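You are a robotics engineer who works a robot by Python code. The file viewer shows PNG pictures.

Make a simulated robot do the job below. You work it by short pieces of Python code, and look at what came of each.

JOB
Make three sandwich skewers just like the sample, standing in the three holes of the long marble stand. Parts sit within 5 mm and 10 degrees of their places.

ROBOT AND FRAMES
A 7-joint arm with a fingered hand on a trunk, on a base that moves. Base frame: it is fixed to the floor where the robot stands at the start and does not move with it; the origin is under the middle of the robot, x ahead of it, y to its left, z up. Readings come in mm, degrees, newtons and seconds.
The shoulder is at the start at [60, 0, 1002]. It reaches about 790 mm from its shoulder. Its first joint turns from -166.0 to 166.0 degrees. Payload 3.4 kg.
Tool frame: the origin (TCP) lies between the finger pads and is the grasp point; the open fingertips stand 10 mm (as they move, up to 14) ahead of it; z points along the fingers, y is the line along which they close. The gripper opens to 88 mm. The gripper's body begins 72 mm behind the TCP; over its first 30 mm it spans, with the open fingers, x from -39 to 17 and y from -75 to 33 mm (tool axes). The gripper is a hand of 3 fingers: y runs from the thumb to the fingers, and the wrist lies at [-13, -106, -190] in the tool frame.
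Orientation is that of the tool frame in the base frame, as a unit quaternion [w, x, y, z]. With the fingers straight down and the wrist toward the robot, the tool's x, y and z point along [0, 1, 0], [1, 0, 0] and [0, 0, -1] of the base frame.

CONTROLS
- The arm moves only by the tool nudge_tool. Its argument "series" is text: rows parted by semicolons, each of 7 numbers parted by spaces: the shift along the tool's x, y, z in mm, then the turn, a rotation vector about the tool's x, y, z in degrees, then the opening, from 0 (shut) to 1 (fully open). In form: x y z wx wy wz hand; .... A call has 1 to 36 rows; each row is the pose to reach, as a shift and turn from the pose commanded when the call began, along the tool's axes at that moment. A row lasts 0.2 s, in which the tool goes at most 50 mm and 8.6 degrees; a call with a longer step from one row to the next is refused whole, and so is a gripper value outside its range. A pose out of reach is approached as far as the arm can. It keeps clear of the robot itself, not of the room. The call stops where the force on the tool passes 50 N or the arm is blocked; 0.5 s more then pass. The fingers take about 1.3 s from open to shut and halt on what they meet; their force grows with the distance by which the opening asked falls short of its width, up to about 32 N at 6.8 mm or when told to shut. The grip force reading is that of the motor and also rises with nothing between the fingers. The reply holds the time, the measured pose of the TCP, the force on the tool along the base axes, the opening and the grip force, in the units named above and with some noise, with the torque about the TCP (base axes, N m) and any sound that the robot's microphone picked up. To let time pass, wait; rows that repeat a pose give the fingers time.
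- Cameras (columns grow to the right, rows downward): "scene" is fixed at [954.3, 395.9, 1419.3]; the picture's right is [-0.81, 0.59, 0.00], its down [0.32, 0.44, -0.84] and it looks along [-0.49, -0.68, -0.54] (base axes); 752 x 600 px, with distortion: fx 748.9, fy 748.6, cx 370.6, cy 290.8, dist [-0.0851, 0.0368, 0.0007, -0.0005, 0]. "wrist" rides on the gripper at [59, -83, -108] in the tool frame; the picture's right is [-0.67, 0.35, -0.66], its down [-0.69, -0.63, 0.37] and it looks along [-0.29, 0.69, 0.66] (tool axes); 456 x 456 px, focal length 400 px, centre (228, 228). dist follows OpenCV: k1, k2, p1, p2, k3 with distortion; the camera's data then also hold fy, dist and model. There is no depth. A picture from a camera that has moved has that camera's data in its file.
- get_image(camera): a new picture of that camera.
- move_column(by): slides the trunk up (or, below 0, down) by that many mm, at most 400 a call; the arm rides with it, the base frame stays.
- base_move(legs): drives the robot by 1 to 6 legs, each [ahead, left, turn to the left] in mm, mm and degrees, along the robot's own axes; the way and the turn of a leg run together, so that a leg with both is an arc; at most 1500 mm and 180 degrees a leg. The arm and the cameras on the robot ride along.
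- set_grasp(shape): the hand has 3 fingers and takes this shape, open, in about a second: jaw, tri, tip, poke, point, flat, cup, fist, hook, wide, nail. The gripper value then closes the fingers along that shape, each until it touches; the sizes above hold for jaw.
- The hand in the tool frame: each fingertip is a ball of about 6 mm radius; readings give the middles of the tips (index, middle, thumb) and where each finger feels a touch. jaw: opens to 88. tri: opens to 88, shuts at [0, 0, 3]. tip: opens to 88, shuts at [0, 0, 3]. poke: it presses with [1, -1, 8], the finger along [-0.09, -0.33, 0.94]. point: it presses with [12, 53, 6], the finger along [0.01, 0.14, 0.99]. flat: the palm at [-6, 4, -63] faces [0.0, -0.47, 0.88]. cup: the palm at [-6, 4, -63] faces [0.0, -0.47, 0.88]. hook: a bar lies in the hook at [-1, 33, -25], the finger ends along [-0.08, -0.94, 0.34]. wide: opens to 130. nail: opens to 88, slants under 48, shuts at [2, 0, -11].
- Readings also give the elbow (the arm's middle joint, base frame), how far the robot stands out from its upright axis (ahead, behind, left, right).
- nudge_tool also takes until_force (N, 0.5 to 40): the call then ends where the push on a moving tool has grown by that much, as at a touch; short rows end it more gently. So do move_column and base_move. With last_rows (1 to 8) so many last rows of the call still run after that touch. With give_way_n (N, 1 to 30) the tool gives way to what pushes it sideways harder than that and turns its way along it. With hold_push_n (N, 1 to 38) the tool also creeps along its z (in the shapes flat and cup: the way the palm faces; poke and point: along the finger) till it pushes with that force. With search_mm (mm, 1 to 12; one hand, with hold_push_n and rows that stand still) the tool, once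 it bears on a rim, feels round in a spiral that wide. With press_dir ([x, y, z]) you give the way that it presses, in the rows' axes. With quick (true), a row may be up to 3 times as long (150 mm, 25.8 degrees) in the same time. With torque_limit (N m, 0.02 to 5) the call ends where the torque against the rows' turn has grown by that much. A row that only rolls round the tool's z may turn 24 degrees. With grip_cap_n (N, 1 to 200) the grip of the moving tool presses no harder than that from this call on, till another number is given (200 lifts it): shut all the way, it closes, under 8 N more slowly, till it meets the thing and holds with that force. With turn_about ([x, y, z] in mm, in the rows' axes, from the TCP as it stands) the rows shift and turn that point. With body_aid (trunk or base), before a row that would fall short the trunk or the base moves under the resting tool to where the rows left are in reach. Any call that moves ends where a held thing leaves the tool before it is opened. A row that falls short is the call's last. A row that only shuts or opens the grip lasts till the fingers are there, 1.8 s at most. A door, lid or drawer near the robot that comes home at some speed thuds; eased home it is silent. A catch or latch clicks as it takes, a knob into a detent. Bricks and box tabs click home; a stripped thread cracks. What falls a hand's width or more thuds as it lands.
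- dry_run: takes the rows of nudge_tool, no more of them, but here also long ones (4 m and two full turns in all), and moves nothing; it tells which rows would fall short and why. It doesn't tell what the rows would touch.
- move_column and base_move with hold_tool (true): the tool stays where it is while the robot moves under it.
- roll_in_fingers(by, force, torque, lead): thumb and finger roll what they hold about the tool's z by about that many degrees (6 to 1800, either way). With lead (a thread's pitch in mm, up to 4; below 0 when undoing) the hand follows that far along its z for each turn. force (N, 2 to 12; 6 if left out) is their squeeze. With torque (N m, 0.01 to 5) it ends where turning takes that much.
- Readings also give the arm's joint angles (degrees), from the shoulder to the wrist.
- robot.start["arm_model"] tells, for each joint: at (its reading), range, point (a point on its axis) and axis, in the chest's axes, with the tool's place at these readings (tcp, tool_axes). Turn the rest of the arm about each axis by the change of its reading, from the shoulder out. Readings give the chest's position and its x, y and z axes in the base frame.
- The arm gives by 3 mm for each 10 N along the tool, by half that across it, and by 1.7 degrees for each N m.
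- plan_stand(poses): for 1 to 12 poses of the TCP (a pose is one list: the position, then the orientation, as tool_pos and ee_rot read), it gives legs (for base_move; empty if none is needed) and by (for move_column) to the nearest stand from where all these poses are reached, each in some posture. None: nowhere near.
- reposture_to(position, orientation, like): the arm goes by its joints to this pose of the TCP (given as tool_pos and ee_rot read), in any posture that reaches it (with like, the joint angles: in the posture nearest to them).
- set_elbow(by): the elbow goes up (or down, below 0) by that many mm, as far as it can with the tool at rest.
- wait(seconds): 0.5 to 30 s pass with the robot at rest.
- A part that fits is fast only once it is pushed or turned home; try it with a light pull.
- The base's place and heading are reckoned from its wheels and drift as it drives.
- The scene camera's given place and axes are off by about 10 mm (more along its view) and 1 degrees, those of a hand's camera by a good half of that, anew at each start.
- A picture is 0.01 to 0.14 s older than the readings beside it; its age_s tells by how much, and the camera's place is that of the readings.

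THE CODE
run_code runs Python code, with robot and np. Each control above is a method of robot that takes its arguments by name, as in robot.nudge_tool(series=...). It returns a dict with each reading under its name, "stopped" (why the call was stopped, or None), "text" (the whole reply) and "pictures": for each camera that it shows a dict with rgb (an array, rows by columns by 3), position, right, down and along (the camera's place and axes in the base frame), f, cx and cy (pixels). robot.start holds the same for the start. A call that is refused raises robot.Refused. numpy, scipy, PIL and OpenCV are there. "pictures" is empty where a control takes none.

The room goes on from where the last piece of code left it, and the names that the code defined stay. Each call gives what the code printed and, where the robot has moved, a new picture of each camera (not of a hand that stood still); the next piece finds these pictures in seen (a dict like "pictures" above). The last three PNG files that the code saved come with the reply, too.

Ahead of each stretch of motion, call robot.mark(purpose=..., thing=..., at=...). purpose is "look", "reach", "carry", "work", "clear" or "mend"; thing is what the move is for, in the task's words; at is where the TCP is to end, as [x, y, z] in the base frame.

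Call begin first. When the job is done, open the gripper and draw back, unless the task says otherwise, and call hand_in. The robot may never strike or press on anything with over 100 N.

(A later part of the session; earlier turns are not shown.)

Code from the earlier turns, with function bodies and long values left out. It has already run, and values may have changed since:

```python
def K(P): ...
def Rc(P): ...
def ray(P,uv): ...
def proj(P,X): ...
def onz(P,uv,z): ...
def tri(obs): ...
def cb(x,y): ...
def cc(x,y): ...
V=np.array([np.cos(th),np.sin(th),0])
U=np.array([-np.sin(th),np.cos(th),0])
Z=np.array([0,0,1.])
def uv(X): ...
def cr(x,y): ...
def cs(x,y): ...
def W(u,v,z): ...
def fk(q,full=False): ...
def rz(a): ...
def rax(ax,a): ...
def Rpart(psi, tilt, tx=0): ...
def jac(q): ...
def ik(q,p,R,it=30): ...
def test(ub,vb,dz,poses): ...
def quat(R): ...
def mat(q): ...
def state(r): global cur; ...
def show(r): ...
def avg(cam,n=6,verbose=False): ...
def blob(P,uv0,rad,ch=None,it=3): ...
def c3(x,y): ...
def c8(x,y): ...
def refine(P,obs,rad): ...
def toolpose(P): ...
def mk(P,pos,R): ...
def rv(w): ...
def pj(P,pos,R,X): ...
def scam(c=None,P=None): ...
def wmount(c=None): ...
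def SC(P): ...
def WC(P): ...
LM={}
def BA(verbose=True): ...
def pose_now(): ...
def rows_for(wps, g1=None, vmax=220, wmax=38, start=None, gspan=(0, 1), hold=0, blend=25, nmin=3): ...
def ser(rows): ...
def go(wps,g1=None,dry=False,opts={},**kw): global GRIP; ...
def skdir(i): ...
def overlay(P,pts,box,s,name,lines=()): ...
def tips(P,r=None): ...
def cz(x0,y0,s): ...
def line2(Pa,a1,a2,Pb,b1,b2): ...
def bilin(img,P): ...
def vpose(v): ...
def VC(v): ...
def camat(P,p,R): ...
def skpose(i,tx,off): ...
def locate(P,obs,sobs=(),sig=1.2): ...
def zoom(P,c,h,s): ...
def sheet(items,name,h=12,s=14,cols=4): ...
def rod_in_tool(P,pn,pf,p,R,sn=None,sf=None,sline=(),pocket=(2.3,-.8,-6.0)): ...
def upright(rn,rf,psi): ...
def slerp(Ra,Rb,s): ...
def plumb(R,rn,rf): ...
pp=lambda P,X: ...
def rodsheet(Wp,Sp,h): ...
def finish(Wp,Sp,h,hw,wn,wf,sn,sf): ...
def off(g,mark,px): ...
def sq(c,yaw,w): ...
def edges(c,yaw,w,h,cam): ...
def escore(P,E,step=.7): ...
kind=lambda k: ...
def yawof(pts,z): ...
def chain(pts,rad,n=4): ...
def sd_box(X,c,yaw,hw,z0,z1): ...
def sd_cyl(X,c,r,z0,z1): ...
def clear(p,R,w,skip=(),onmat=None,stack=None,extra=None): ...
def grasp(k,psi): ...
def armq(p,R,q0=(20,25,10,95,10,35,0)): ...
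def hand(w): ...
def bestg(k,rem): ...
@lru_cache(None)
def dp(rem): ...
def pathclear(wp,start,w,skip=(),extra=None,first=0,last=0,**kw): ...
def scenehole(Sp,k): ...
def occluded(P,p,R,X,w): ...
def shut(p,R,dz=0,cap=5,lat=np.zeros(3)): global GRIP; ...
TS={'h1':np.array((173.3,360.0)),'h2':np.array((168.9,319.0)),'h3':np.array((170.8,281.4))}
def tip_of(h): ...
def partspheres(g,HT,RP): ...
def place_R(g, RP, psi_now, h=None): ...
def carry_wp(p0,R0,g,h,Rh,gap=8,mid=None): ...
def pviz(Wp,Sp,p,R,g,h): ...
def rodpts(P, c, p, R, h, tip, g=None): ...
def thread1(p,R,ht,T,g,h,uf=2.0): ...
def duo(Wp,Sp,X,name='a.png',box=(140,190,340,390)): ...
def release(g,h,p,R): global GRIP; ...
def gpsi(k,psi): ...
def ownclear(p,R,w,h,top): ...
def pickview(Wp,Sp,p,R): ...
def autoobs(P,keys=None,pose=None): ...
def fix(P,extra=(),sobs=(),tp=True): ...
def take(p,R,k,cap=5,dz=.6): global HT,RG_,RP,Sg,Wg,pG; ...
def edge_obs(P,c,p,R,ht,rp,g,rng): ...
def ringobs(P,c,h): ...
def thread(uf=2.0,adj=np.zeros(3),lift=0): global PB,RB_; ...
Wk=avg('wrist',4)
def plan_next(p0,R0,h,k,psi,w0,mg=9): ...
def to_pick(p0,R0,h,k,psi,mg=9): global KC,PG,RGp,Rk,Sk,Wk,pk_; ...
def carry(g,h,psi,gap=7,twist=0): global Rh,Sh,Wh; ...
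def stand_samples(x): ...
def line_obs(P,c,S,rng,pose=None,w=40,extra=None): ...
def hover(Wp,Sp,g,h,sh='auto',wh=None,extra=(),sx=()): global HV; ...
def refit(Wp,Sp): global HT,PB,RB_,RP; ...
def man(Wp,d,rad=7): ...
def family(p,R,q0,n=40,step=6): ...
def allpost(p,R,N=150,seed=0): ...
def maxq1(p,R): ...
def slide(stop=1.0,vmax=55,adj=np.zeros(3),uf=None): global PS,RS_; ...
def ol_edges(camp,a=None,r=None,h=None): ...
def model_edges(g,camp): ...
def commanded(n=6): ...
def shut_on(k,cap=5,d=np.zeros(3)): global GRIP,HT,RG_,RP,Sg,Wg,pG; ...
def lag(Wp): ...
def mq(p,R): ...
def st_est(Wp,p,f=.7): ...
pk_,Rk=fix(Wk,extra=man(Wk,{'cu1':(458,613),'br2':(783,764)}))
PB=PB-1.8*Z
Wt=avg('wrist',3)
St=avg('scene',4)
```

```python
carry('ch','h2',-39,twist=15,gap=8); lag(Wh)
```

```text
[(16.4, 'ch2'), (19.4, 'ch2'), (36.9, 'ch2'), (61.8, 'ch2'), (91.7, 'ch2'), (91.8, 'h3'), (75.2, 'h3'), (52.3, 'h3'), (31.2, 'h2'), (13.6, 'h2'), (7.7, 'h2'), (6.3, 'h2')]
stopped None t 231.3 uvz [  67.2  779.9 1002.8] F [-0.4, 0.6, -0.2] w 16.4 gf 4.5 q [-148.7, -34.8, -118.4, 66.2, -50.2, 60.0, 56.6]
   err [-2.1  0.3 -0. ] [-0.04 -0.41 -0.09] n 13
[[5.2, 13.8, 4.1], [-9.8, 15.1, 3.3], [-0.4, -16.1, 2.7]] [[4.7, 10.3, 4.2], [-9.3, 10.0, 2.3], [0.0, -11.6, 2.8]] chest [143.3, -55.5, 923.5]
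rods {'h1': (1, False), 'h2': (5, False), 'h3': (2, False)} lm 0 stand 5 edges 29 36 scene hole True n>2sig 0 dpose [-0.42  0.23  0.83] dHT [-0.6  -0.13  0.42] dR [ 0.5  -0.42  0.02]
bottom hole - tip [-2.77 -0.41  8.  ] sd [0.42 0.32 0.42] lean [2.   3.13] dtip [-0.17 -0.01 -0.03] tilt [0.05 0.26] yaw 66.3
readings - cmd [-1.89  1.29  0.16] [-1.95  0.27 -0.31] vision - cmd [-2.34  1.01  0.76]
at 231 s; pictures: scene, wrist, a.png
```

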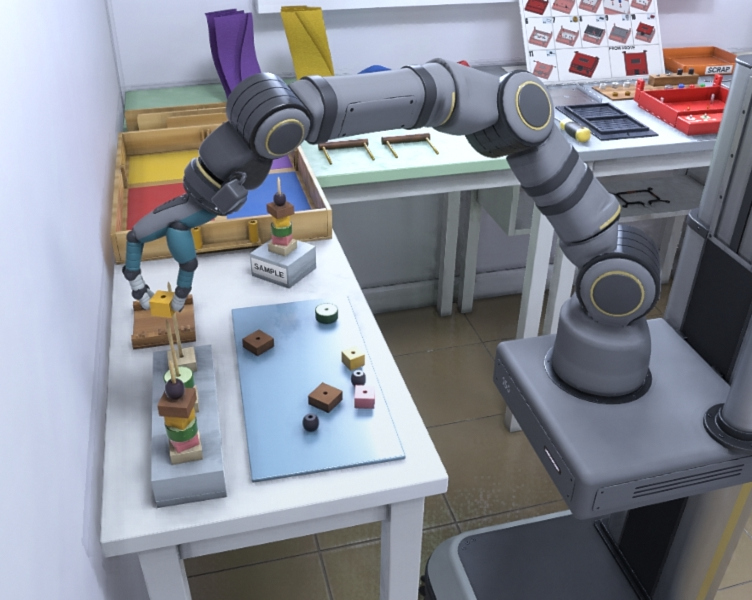

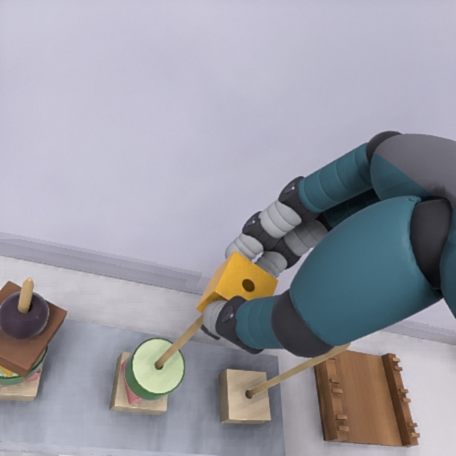

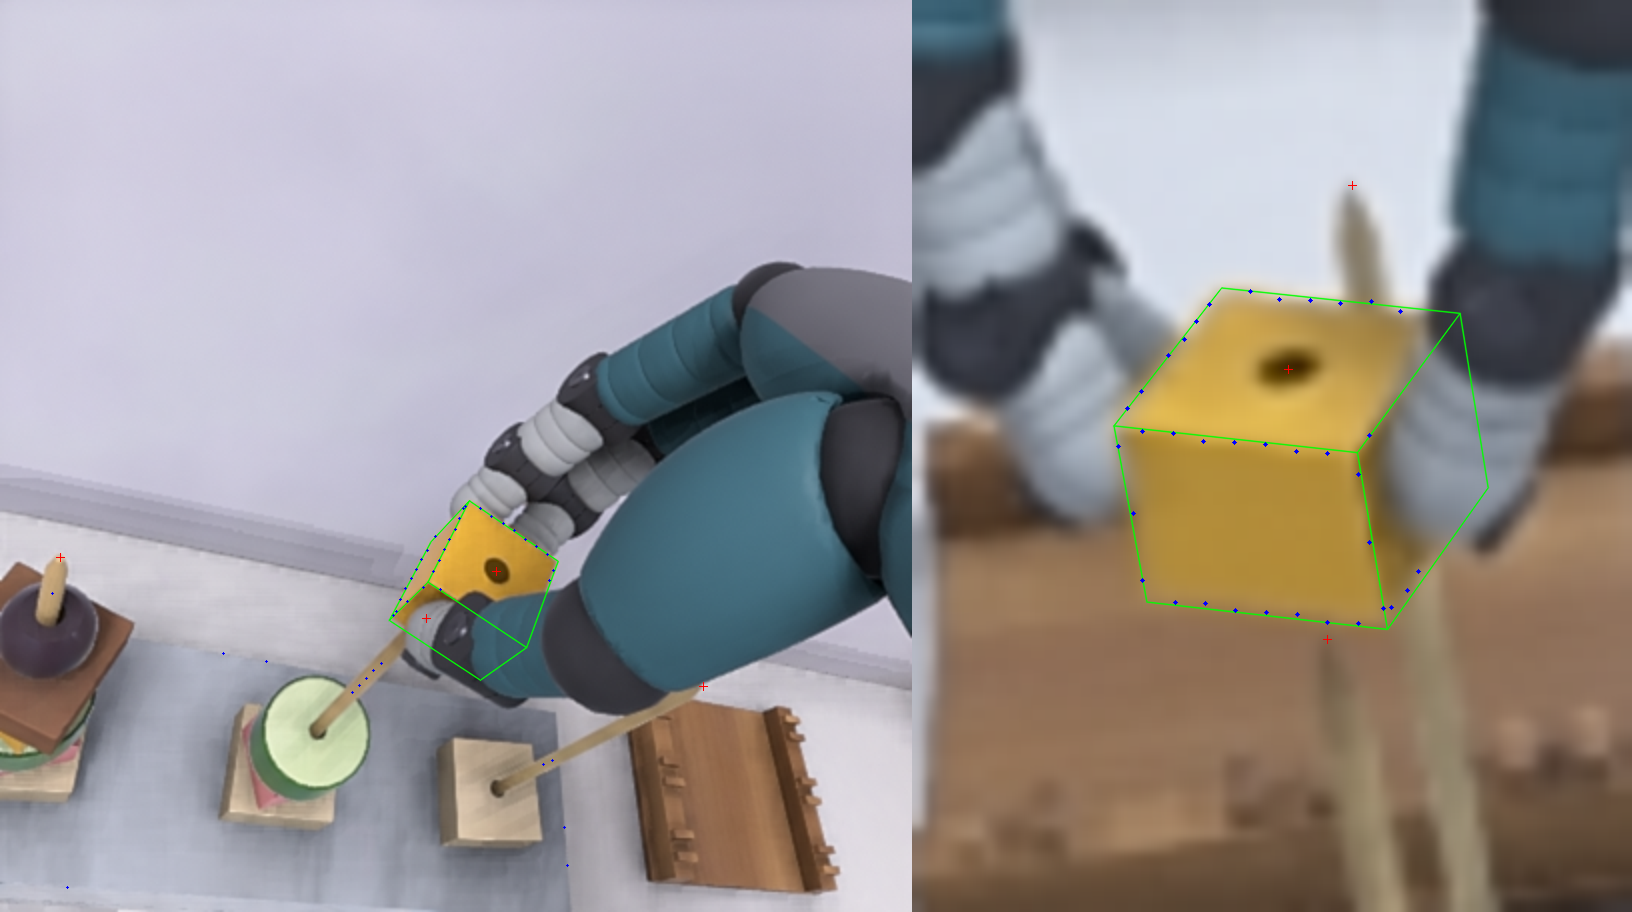

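```python
ok=thread(adj=-1.1*U+.5*V); print(ok)
Wt=avg('wrist',3);St=avg('scene',4);duo(Wt,St,PB)
```

```text
stopped None t 233.6 uvz [ 70.  779.6 972.6] F [0.4, -0.7, -0.3] w 16.4 gf 4.2 q [-146.9, -34.6, -119.0, 72.9, -51.7, 54.8, 60.2]
   err [ 1.2 -1.4  1.5] [-0.06  0.07  0.09] n 10
[[5.2, 13.8, 4.1], [-9.8, 15.1, 3.3], [-1.1, -15.9, 2.3]] [[5.1, 10.0, 3.9], [-9.2, 9.4, 2.7], [-1.6, -11.5, 3.3]]
True
at 234 s; pictures: scene, wrist, a.png
```

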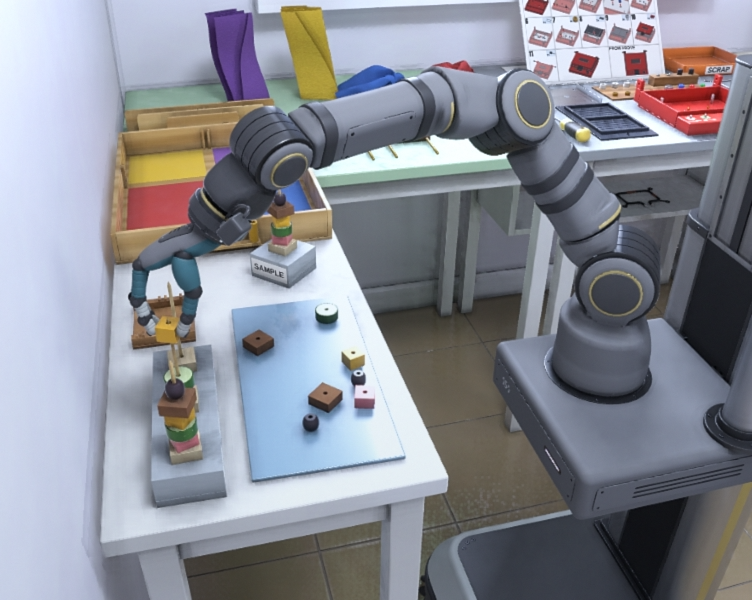

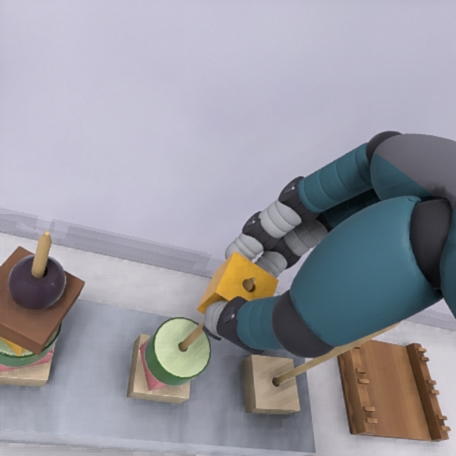

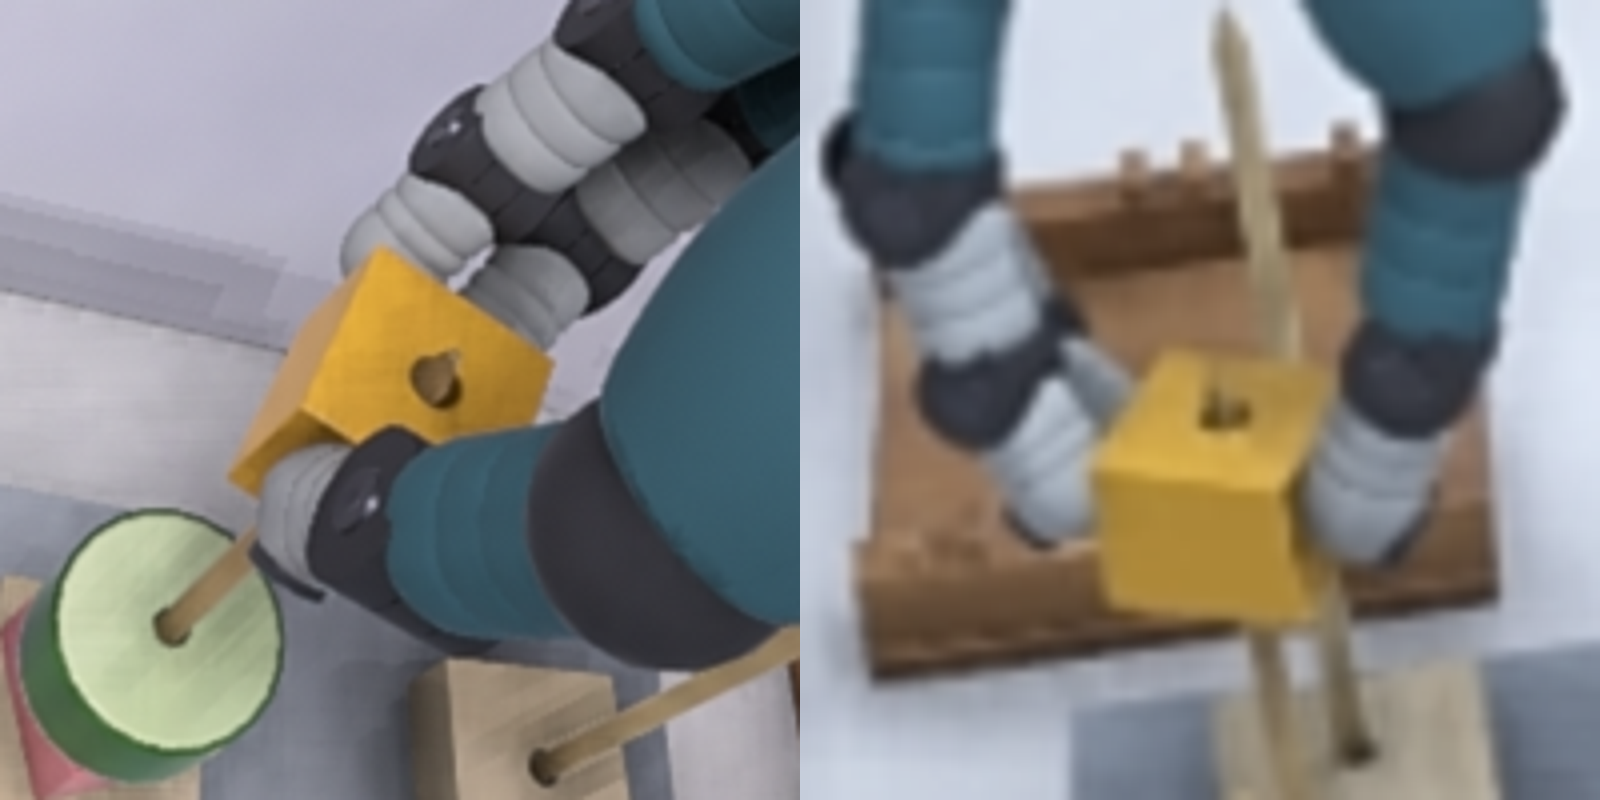

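```python
PB=PB+1.1*U-.5*V+1.0*Z
slide(stop=.6)
Wt=avg('wrist',3);St=avg('scene',4);duo(Wt,St,PS)
```

```text
clear (np.float64(24.0), 'h3') own 9.0 low 2.5
stopped None t 235.4 uvz [ 65.6 778.7 920.2] F [-0.4, 1.2, 0.4] w 17.3 gf 5.5 q [-148.6, -38.2, -118.1, 79.9, -68.4, 58.5, 86.5]
   err [-1.   1.3 -0.2] [-0.19  0.08  0.37] n 7
[[5.2, 13.8, 4.1], [-9.8, 15.1, 3.3], [-0.6, -16.6, 2.5]] [[5.7, 9.9, 3.0], [-8.3, 9.8, 3.2], [-1.3, -11.5, 3.1]]
at 235 s; pictures: scene, wrist, a.png
```

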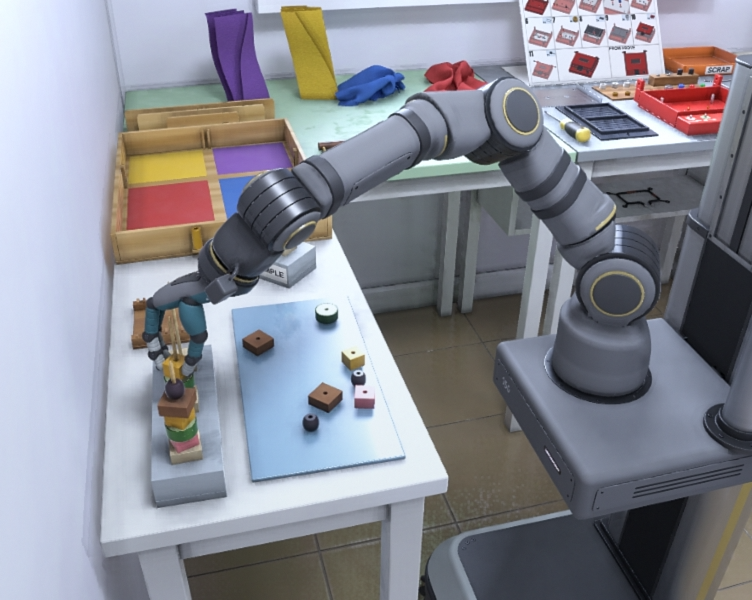

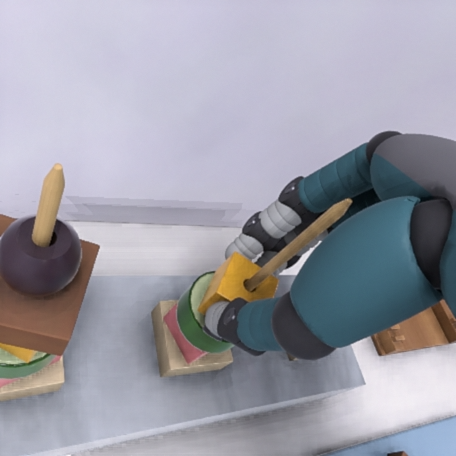

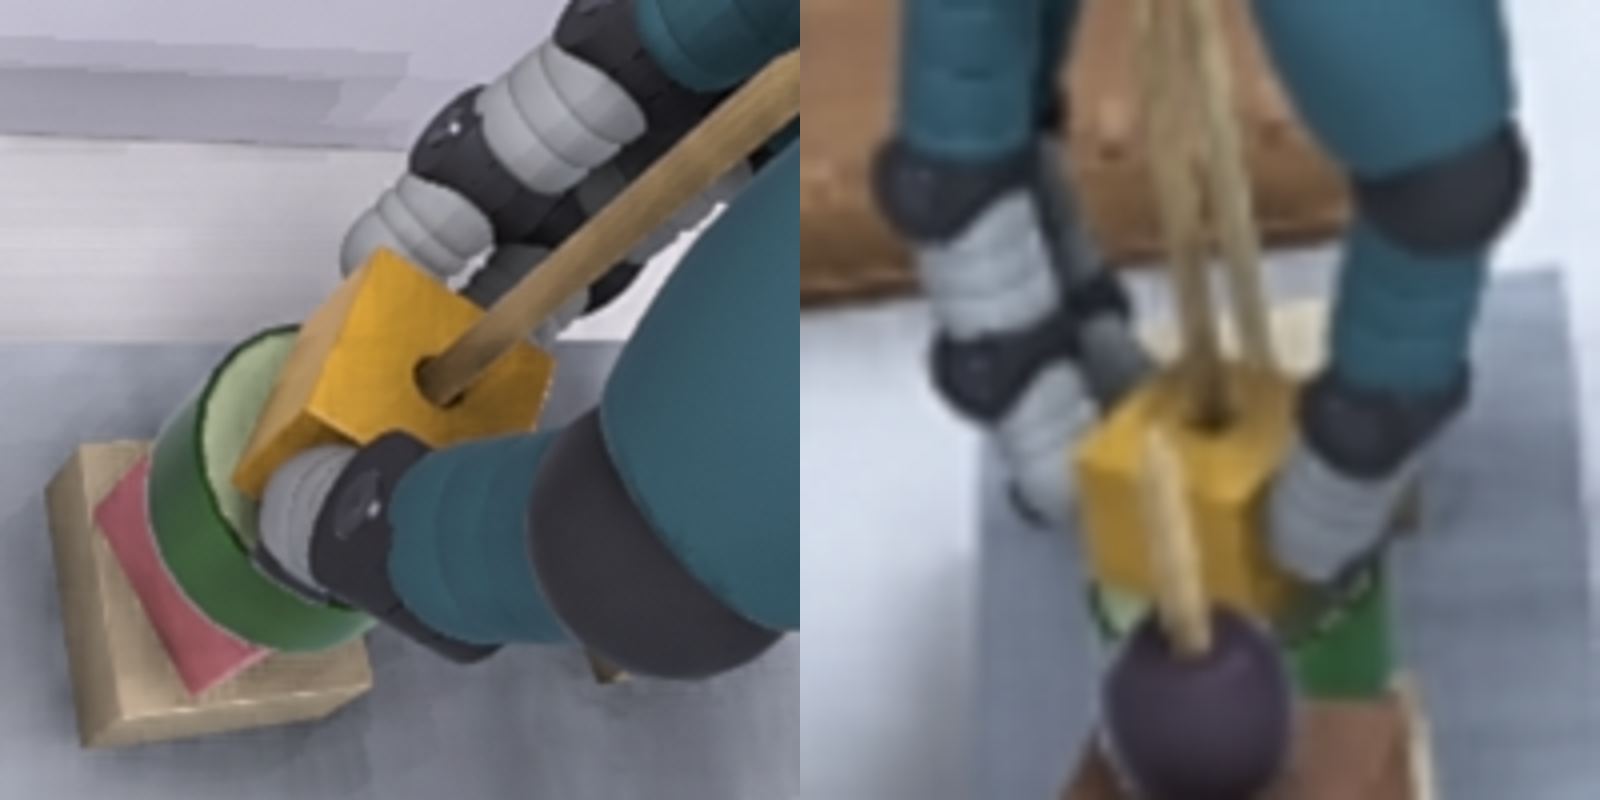

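```python
release('ch','h2',PS,RS_)
to_pick(PS,RS_,'h2','br3',-56)
```

```text
stopped None t 236.6 uvz [ 65.7 778.5 920.3] F [0.5, 0.8, -0.7] w 28.7 gf 0.0 q [-148.6, -38.2, -118.1, 79.9, -68.3, 58.5, 86.5]
[[5.3, 21.3, 3.9], [-8.9, 21.4, 4.2], [0.2, -21.8, 3.4]] None
plan ((np.float64(3.899442637933081), 'h3'), (70, 14, 35, 0, 0.2), 12) grasp clearance 55.2
stopped None t 239.4 uvz [-70.1 681.3 852.4] F [0.4, -0.1, -0.2] w 36.7 gf 0.2 q [-126.6, -24.6, -118.7, 106.6, -66.9, 54.4, 98.1]
   err [ 0.7 -0.1 -2.7] [0.18 0.17 0.1 ] n 13
elbow [ -77.  314. 1153.] chest [144.0, -56.2, 923.0]
fix ['br3'] [-0.47  0.05  0.4 ] maxres 0.5
off [ 0.22 -0.13 14.66]
at 239 s; pictures: scene, wrist, a.png
```

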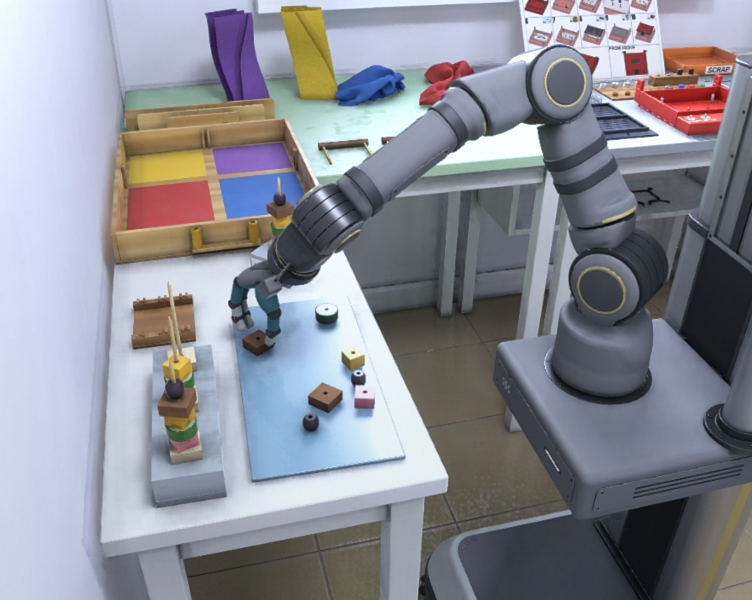

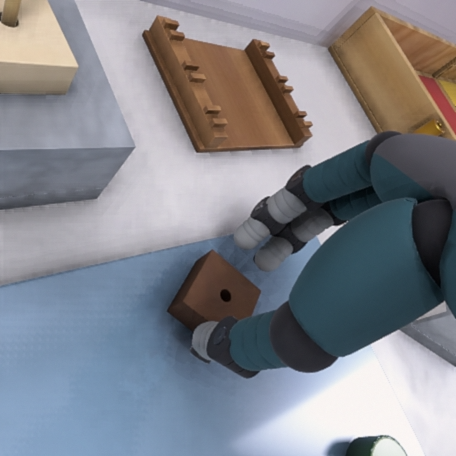

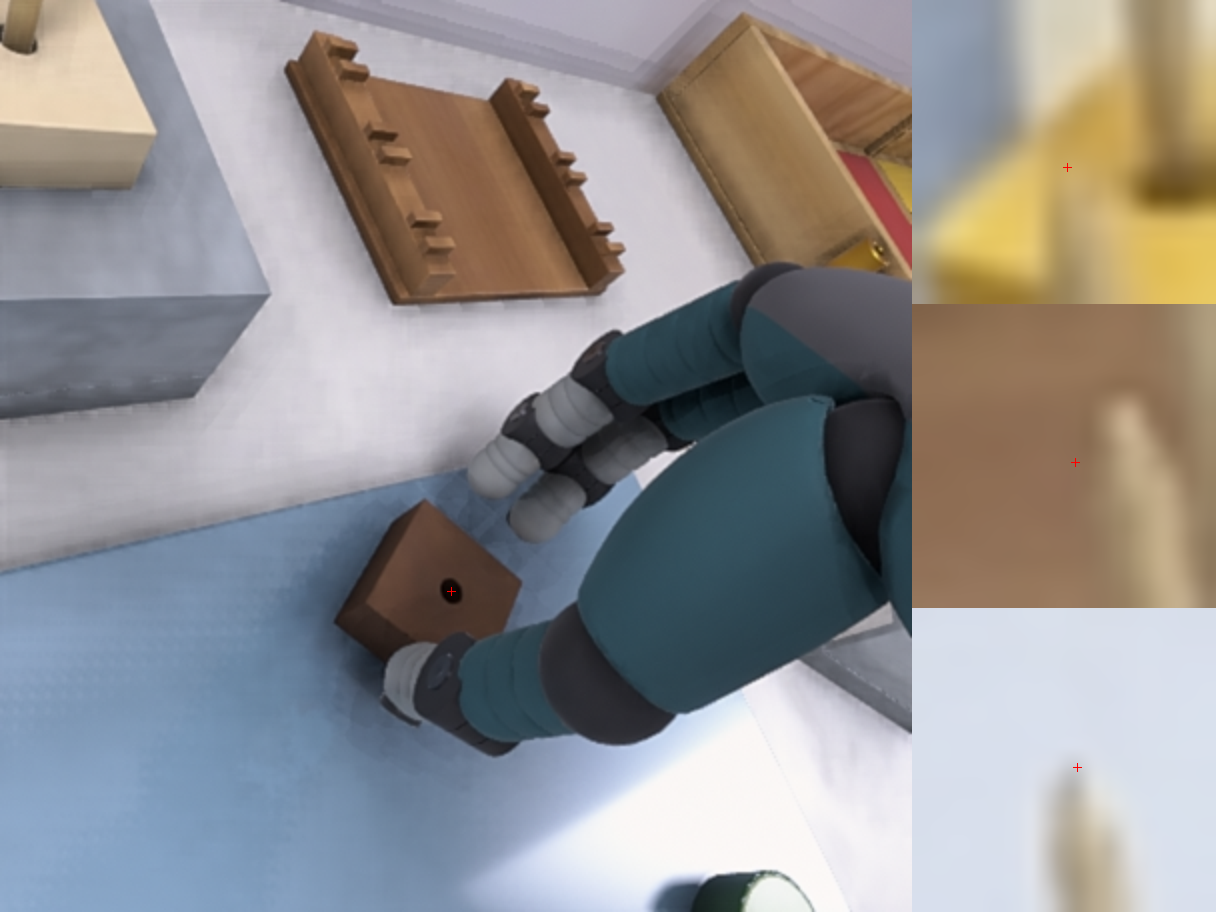

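```python
TS['h2']=np.array([168.45,316.0]); print(uv(tip_of('h2')-LM['h2']))
take(st_est(Wk,pk_),Rk,'br3',dz=.8)
```

```text
[ -2.63   0.69 119.3 ]
lag [ 0.29  1.07 -1.65]
stopped None t 242.1 uvz [-69.8 681.7 839. ] F [0.1, -0.4, -0.1] w 24.2 gf 4.9 q [-127.9, -26.0, -120.2, 107.9, -70.0, 53.2, 101.5]
[[5.6, 19.1, 3.8], [-9.6, 19.2, 2.5], [0.4, -19.7, 2.4]] [[4.7, 15.6, 4.5], [-8.9, 14.5, 2.6], [0.1, -16.1, 3.4]]
fix [] [-0.41  0.28  0.42] maxres 0.5
off [0.87 0.74 0.79] part moved [ 0.76 -0.29  0.  ] HT [-1.88 -0.48 -2.19]
at 242 s; pictures: scene, wrist, a.png
```

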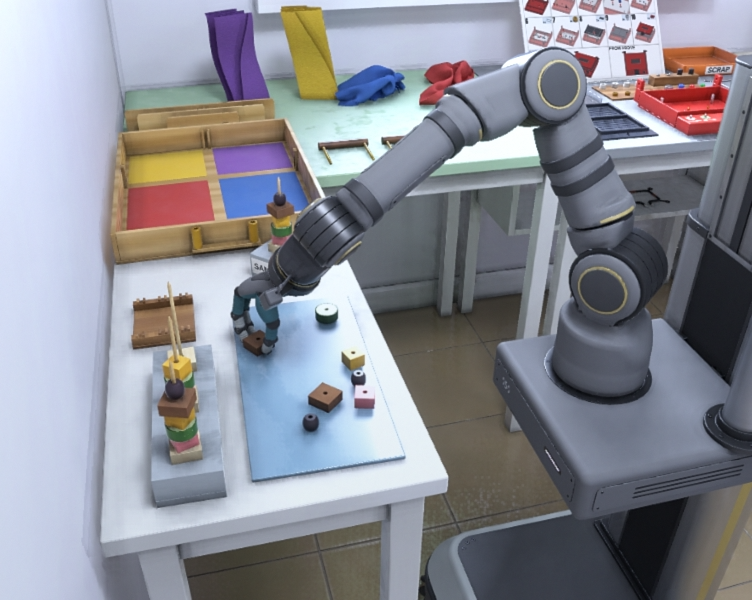

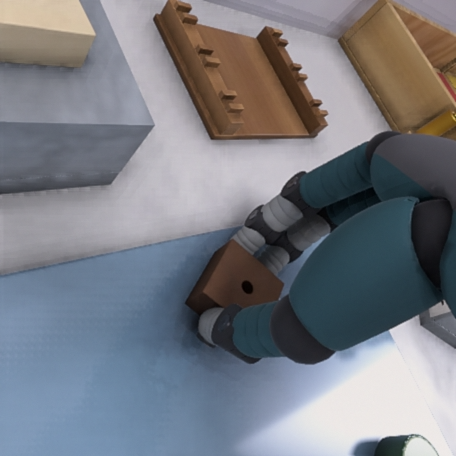

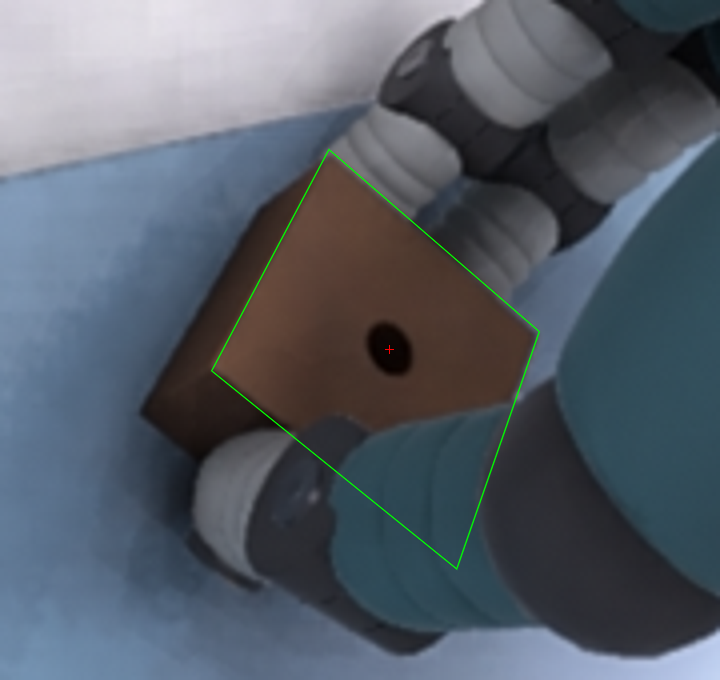

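```python
carry('br','h2',-22,gap=8); lag(Wh)
```

```text
[(49.3, 'stand'), (47.0, 'stand'), (47.9, 'stand'), (54.8, 'h3'), (39.8, 'h3'), (32.9, 'h3'), (27.8, 'h3'), (11.5, 'h2'), (7.8, 'h2'), (7.2, 'h2')]
stopped None t 244.5 uvz [  64.6  777.1 1001.1] F [-0.5, -0.1, -0.4] w 24.5 gf 4.9 q [-152.8, -41.3, -111.5, 59.9, -64.1, 71.9, 53.8]
   err [ 1.  -0.5  0.4] [-0.27  0.38 -0.11] n 11
[[5.6, 19.1, 3.8], [-9.6, 19.2, 2.5], [0.4, -19.7, 2.4]] [[5.0, 15.2, 3.9], [-8.7, 13.9, 3.2], [0.1, -16.6, 3.2]] chest [144.3, -56.2, 923.0]
rods {'h1': (2, False), 'h2': (2, False), 'h3': (0, False)} lm 0 stand 13 edges 30 37 scene hole True n>2sig 0 dpose [-1.07 -0.17  0.6 ] dHT [-0.33  0.55  0.51] dR [ 0.6  -1.3   1.26]
bottom hole - tip [-1.55 -1.21  8.63] sd [0.5  0.32 0.46] lean [-2.48  0.71] dtip [0.15 0.01 0.03] tilt [1.22 1.49] yaw 66.9
readings - cmd [ 1.13 -0.08  2.02] [-0.04 -1.22  2.3 ] vision - cmd [-0.52 -0.81  2.76]
at 244 s; pictures: scene, wrist, a.png
```

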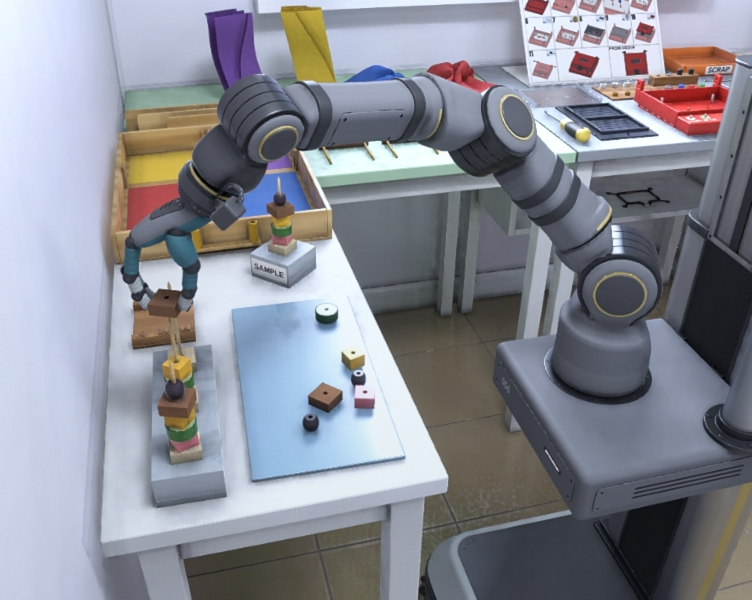

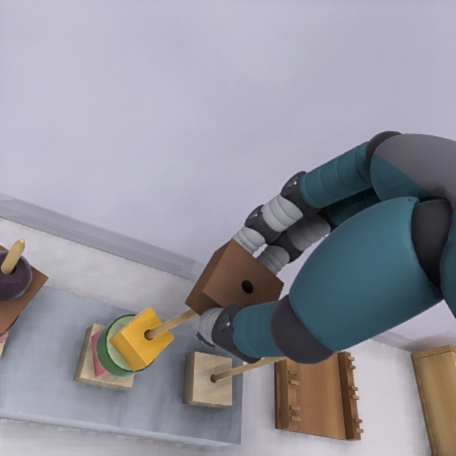

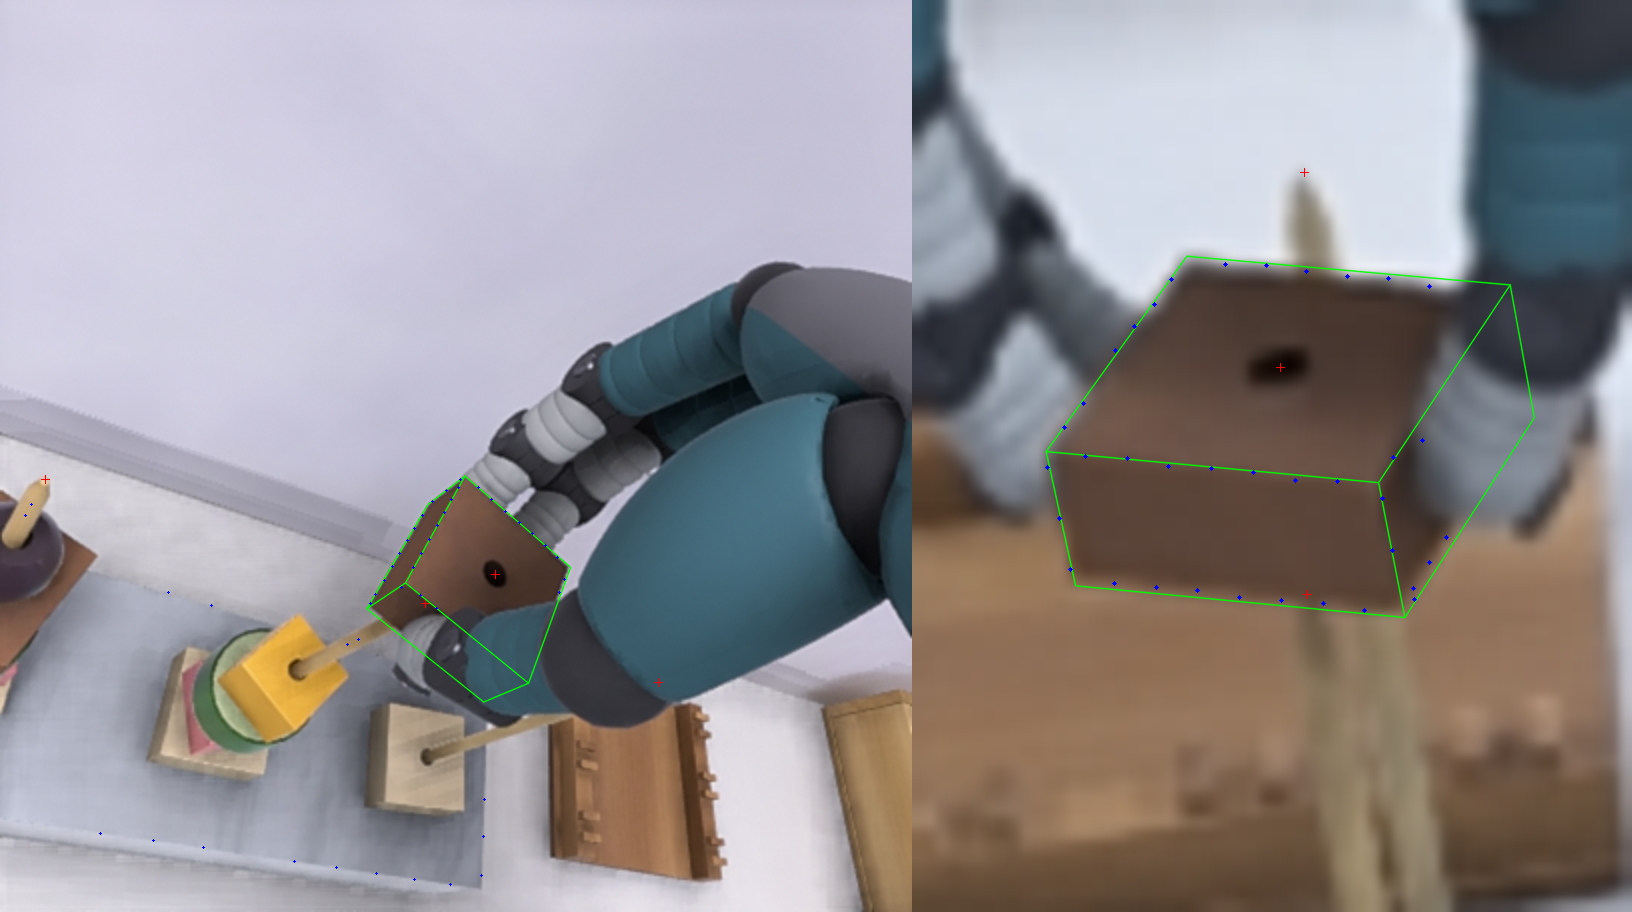

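```python
ad=-.1*U-.2*V+1.3*Z; ok=thread(adj=ad); print(ok); PB=PB-ad
Wt=avg('wrist',3);St=avg('scene',4);duo(Wt,St,PB)
```

```text
stopped None t 246.6 uvz [ 66.8 776.9 972.9] F [0.8, -0.1, 0.2] w 23.5 gf 5.4 q [-149.2, -40.9, -111.5, 67.8, -64.9, 66.2, 58.6]
   err [ 0.6  0.3 -0. ] [-0.06 -0.08  0.09] n 9
[[5.8, 17.9, 4.0], [-9.6, 19.2, 2.5], [-1.1, -20.6, 2.6]] [[4.7, 14.3, 3.6], [-9.9, 14.2, 3.6], [-0.7, -15.8, 2.9]]
True
at 247 s; pictures: scene, wrist, a.png
```

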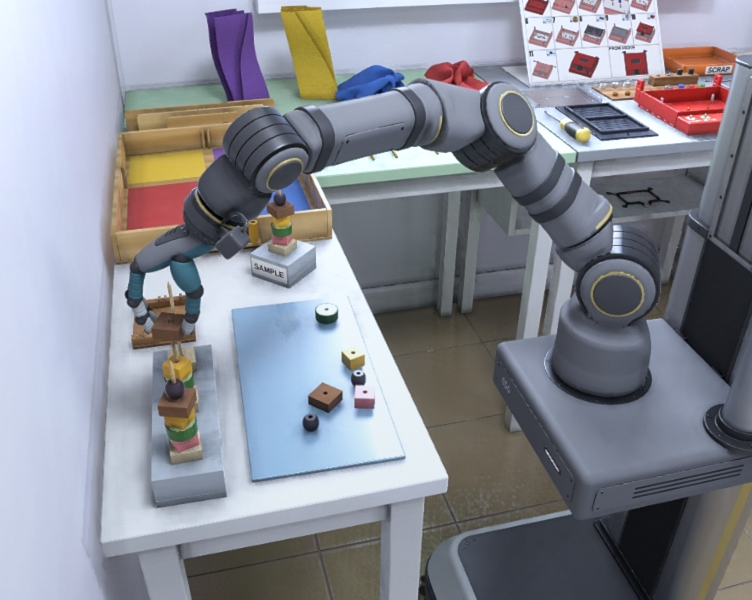

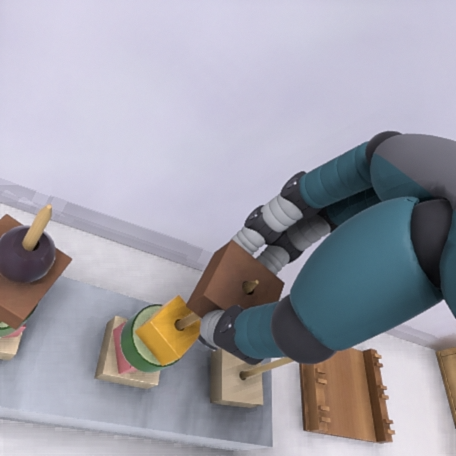

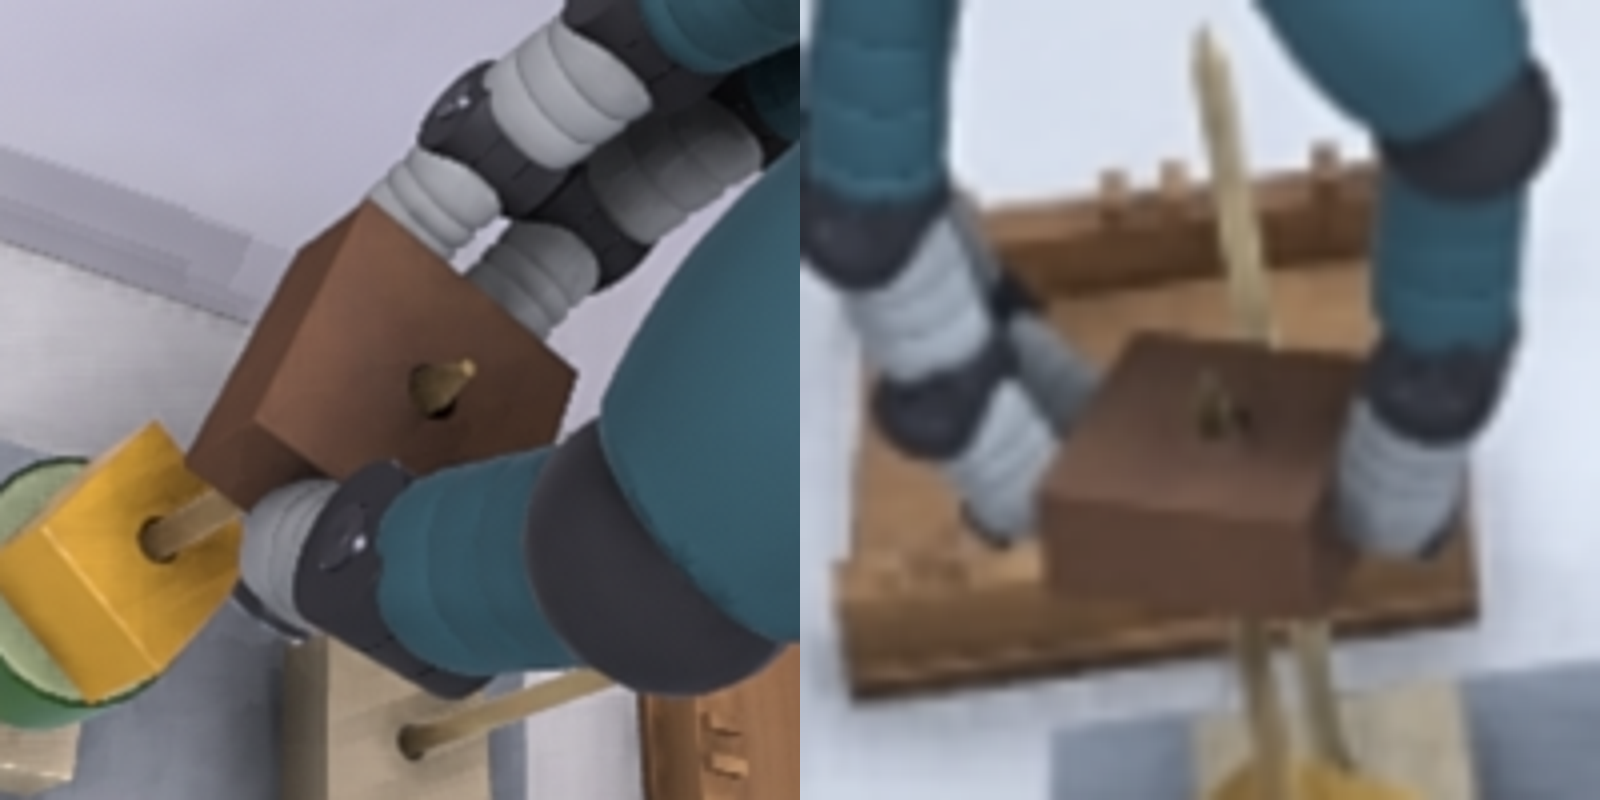

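```python
PB=PB+.8*Z
slide(stop=.6)
Wt=avg('wrist',3);St=avg('scene',4);duo(Wt,St,PS)
for k in ('ol1','ol2'):
    print(k,[(psi,round(float(clear(*grasp(k,psi),26,skip=(k,))[0]),1),clear(*grasp(k,psi),26,skip=(k,))[1]) for psi in range(-60,40,5)])
```

```text
clear (np.float64(38.8), 'h1') own 13.1 low 2.0
stopped None t 248.3 uvz [ 68.8 780.5 936. ] F [0.3, -0.6, -0.5] w 24.3 gf 5.0 q [-147.1, -41.9, -112.4, 74.1, -66.8, 60.8, 61.8]
   err [1.4 0.8 0. ] [ 0.01 -0.13 -0.18] n 6
[[5.8, 17.9, 4.0], [-9.3, 18.8, 4.6], [0.3, -20.0, 2.8]] [[5.0, 14.0, 3.6], [-9.1, 13.8, 3.8], [0.8, -16.0, 3.2]]
ol1 [(-60, 9.7, 'br2'), (-55, 12.1, 'br2'), (-50, 14.6, 'br2'), (-45, 17.3, 'br2'), (-40, 19.7, 'br2'), (-35, 21.7, 'br2'), (-30, 23.5, 'br2'), (-25, 24.5, 'br2'), (-20, 22.8, 'br2'), (-15, 21.1, 'br2'), (-10, 19.2, 'br2'), (-5, 17.3, 'br2'), (0, 15.2, 'br2'), (5, 13.2, 'br2'), (10, 11.1, 'br2'), (15, 9.1, 'br2'), (20, 7.2, 'br2'), (25, 5.3, 'br2'), (30, 3.7, 'br2'), (35, 2.4, 'br2')]
ol2 [(-60, -4.6, 'ch2'), (-55, -2.9, 'ham2'), (-50, -1.4, 'ham2'), (-45, 0.2, 'ham2'), (-40, 2.0, 'ham2'), (-35, 3.9, 'ham2'), (-30, 5.9, 'ham2'), (-25, 8.0, 'ham2'), (-20, 9.2, 'br2'), (-15, 7.4, 'br2'), (-10, 5.8, 'br2'), (-5, 4.5, 'br2'), (0, 3.2, 'br2'), (5, 2.2, 'br2'), (10, 1.4, 'br2'), (15, 0.8, 'br2'), (20, 0.4, 'br2'), (25, 0.1, 'br2'), (30, 0.1, 'br2'), (35, -1.6, 'ham2')]
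at 248 s; pictures: scene, wrist, a.png
```

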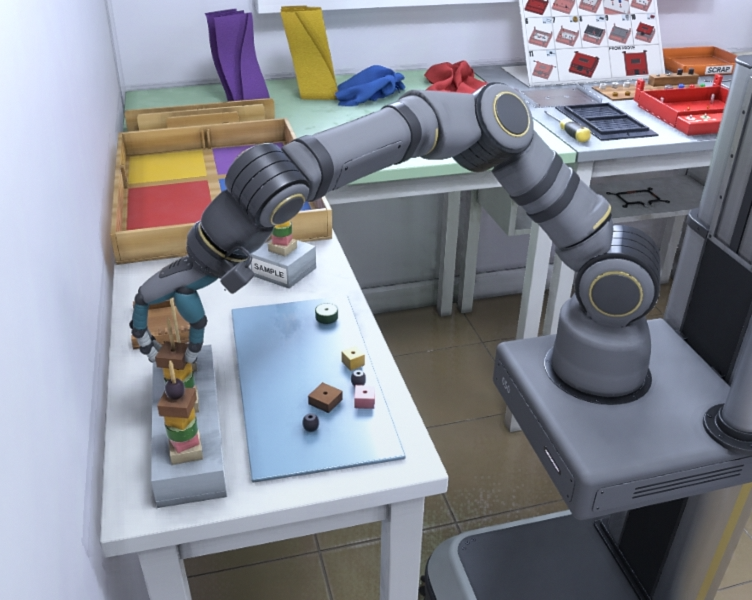

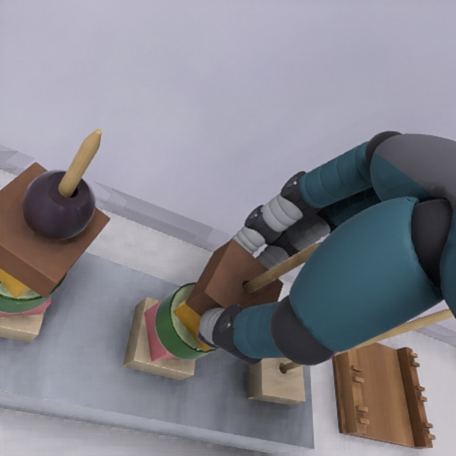

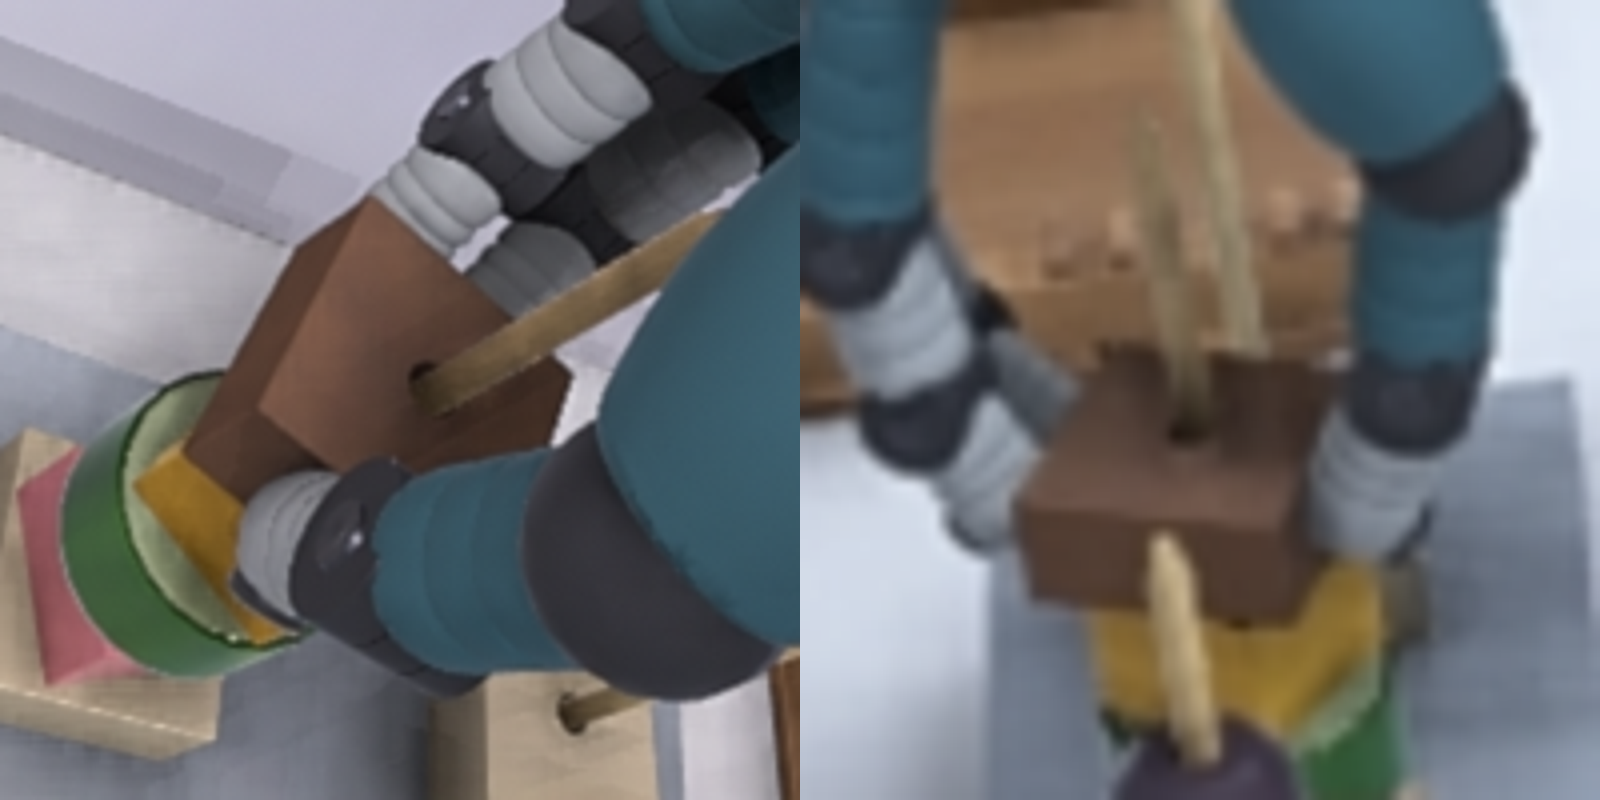

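```python
release('br','h2',PS,RS_)
to_pick(PS,RS_,'h2','ol2',-21,mg=9)
```

```text
stopped None t 249.5 uvz [ 68.9 780.5 935.9] F [-0.7, 1.1, -0.2] w 36.6 gf 0.0 q [-147.2, -41.9, -112.4, 74.1, -66.8, 60.8, 61.8]
[[4.8, 24.8, 3.8], [-10.0, 26.1, 3.6], [0.2, -25.5, 2.6]] None
plan ((np.float64(0.8009819895813202), 'h3'), (35, 28, 0, -35, 0.2), 10) grasp clearance 9.4
stopped None t 252.8 uvz [ 35.4 569.7 856.6] F [-0.3, 0.2, -0.2] w 26.0 gf 0.1 q [-73.6, -23.4, -54.4, 135.2, -65.0, 45.6, 81.3]
   err [ 1.   1.2 -3.3] [ 0.01 -0.31  0.14] n 11
elbow [ -84.  217. 1169.] chest [143.8, -56.0, 923.1]
fix ['ham2', 'br2'] [-0.29  0.39  0.86] maxres 0.9
off [ 0.71  1.23 18.52]
at 253 s; pictures: scene, wrist, a.png
```

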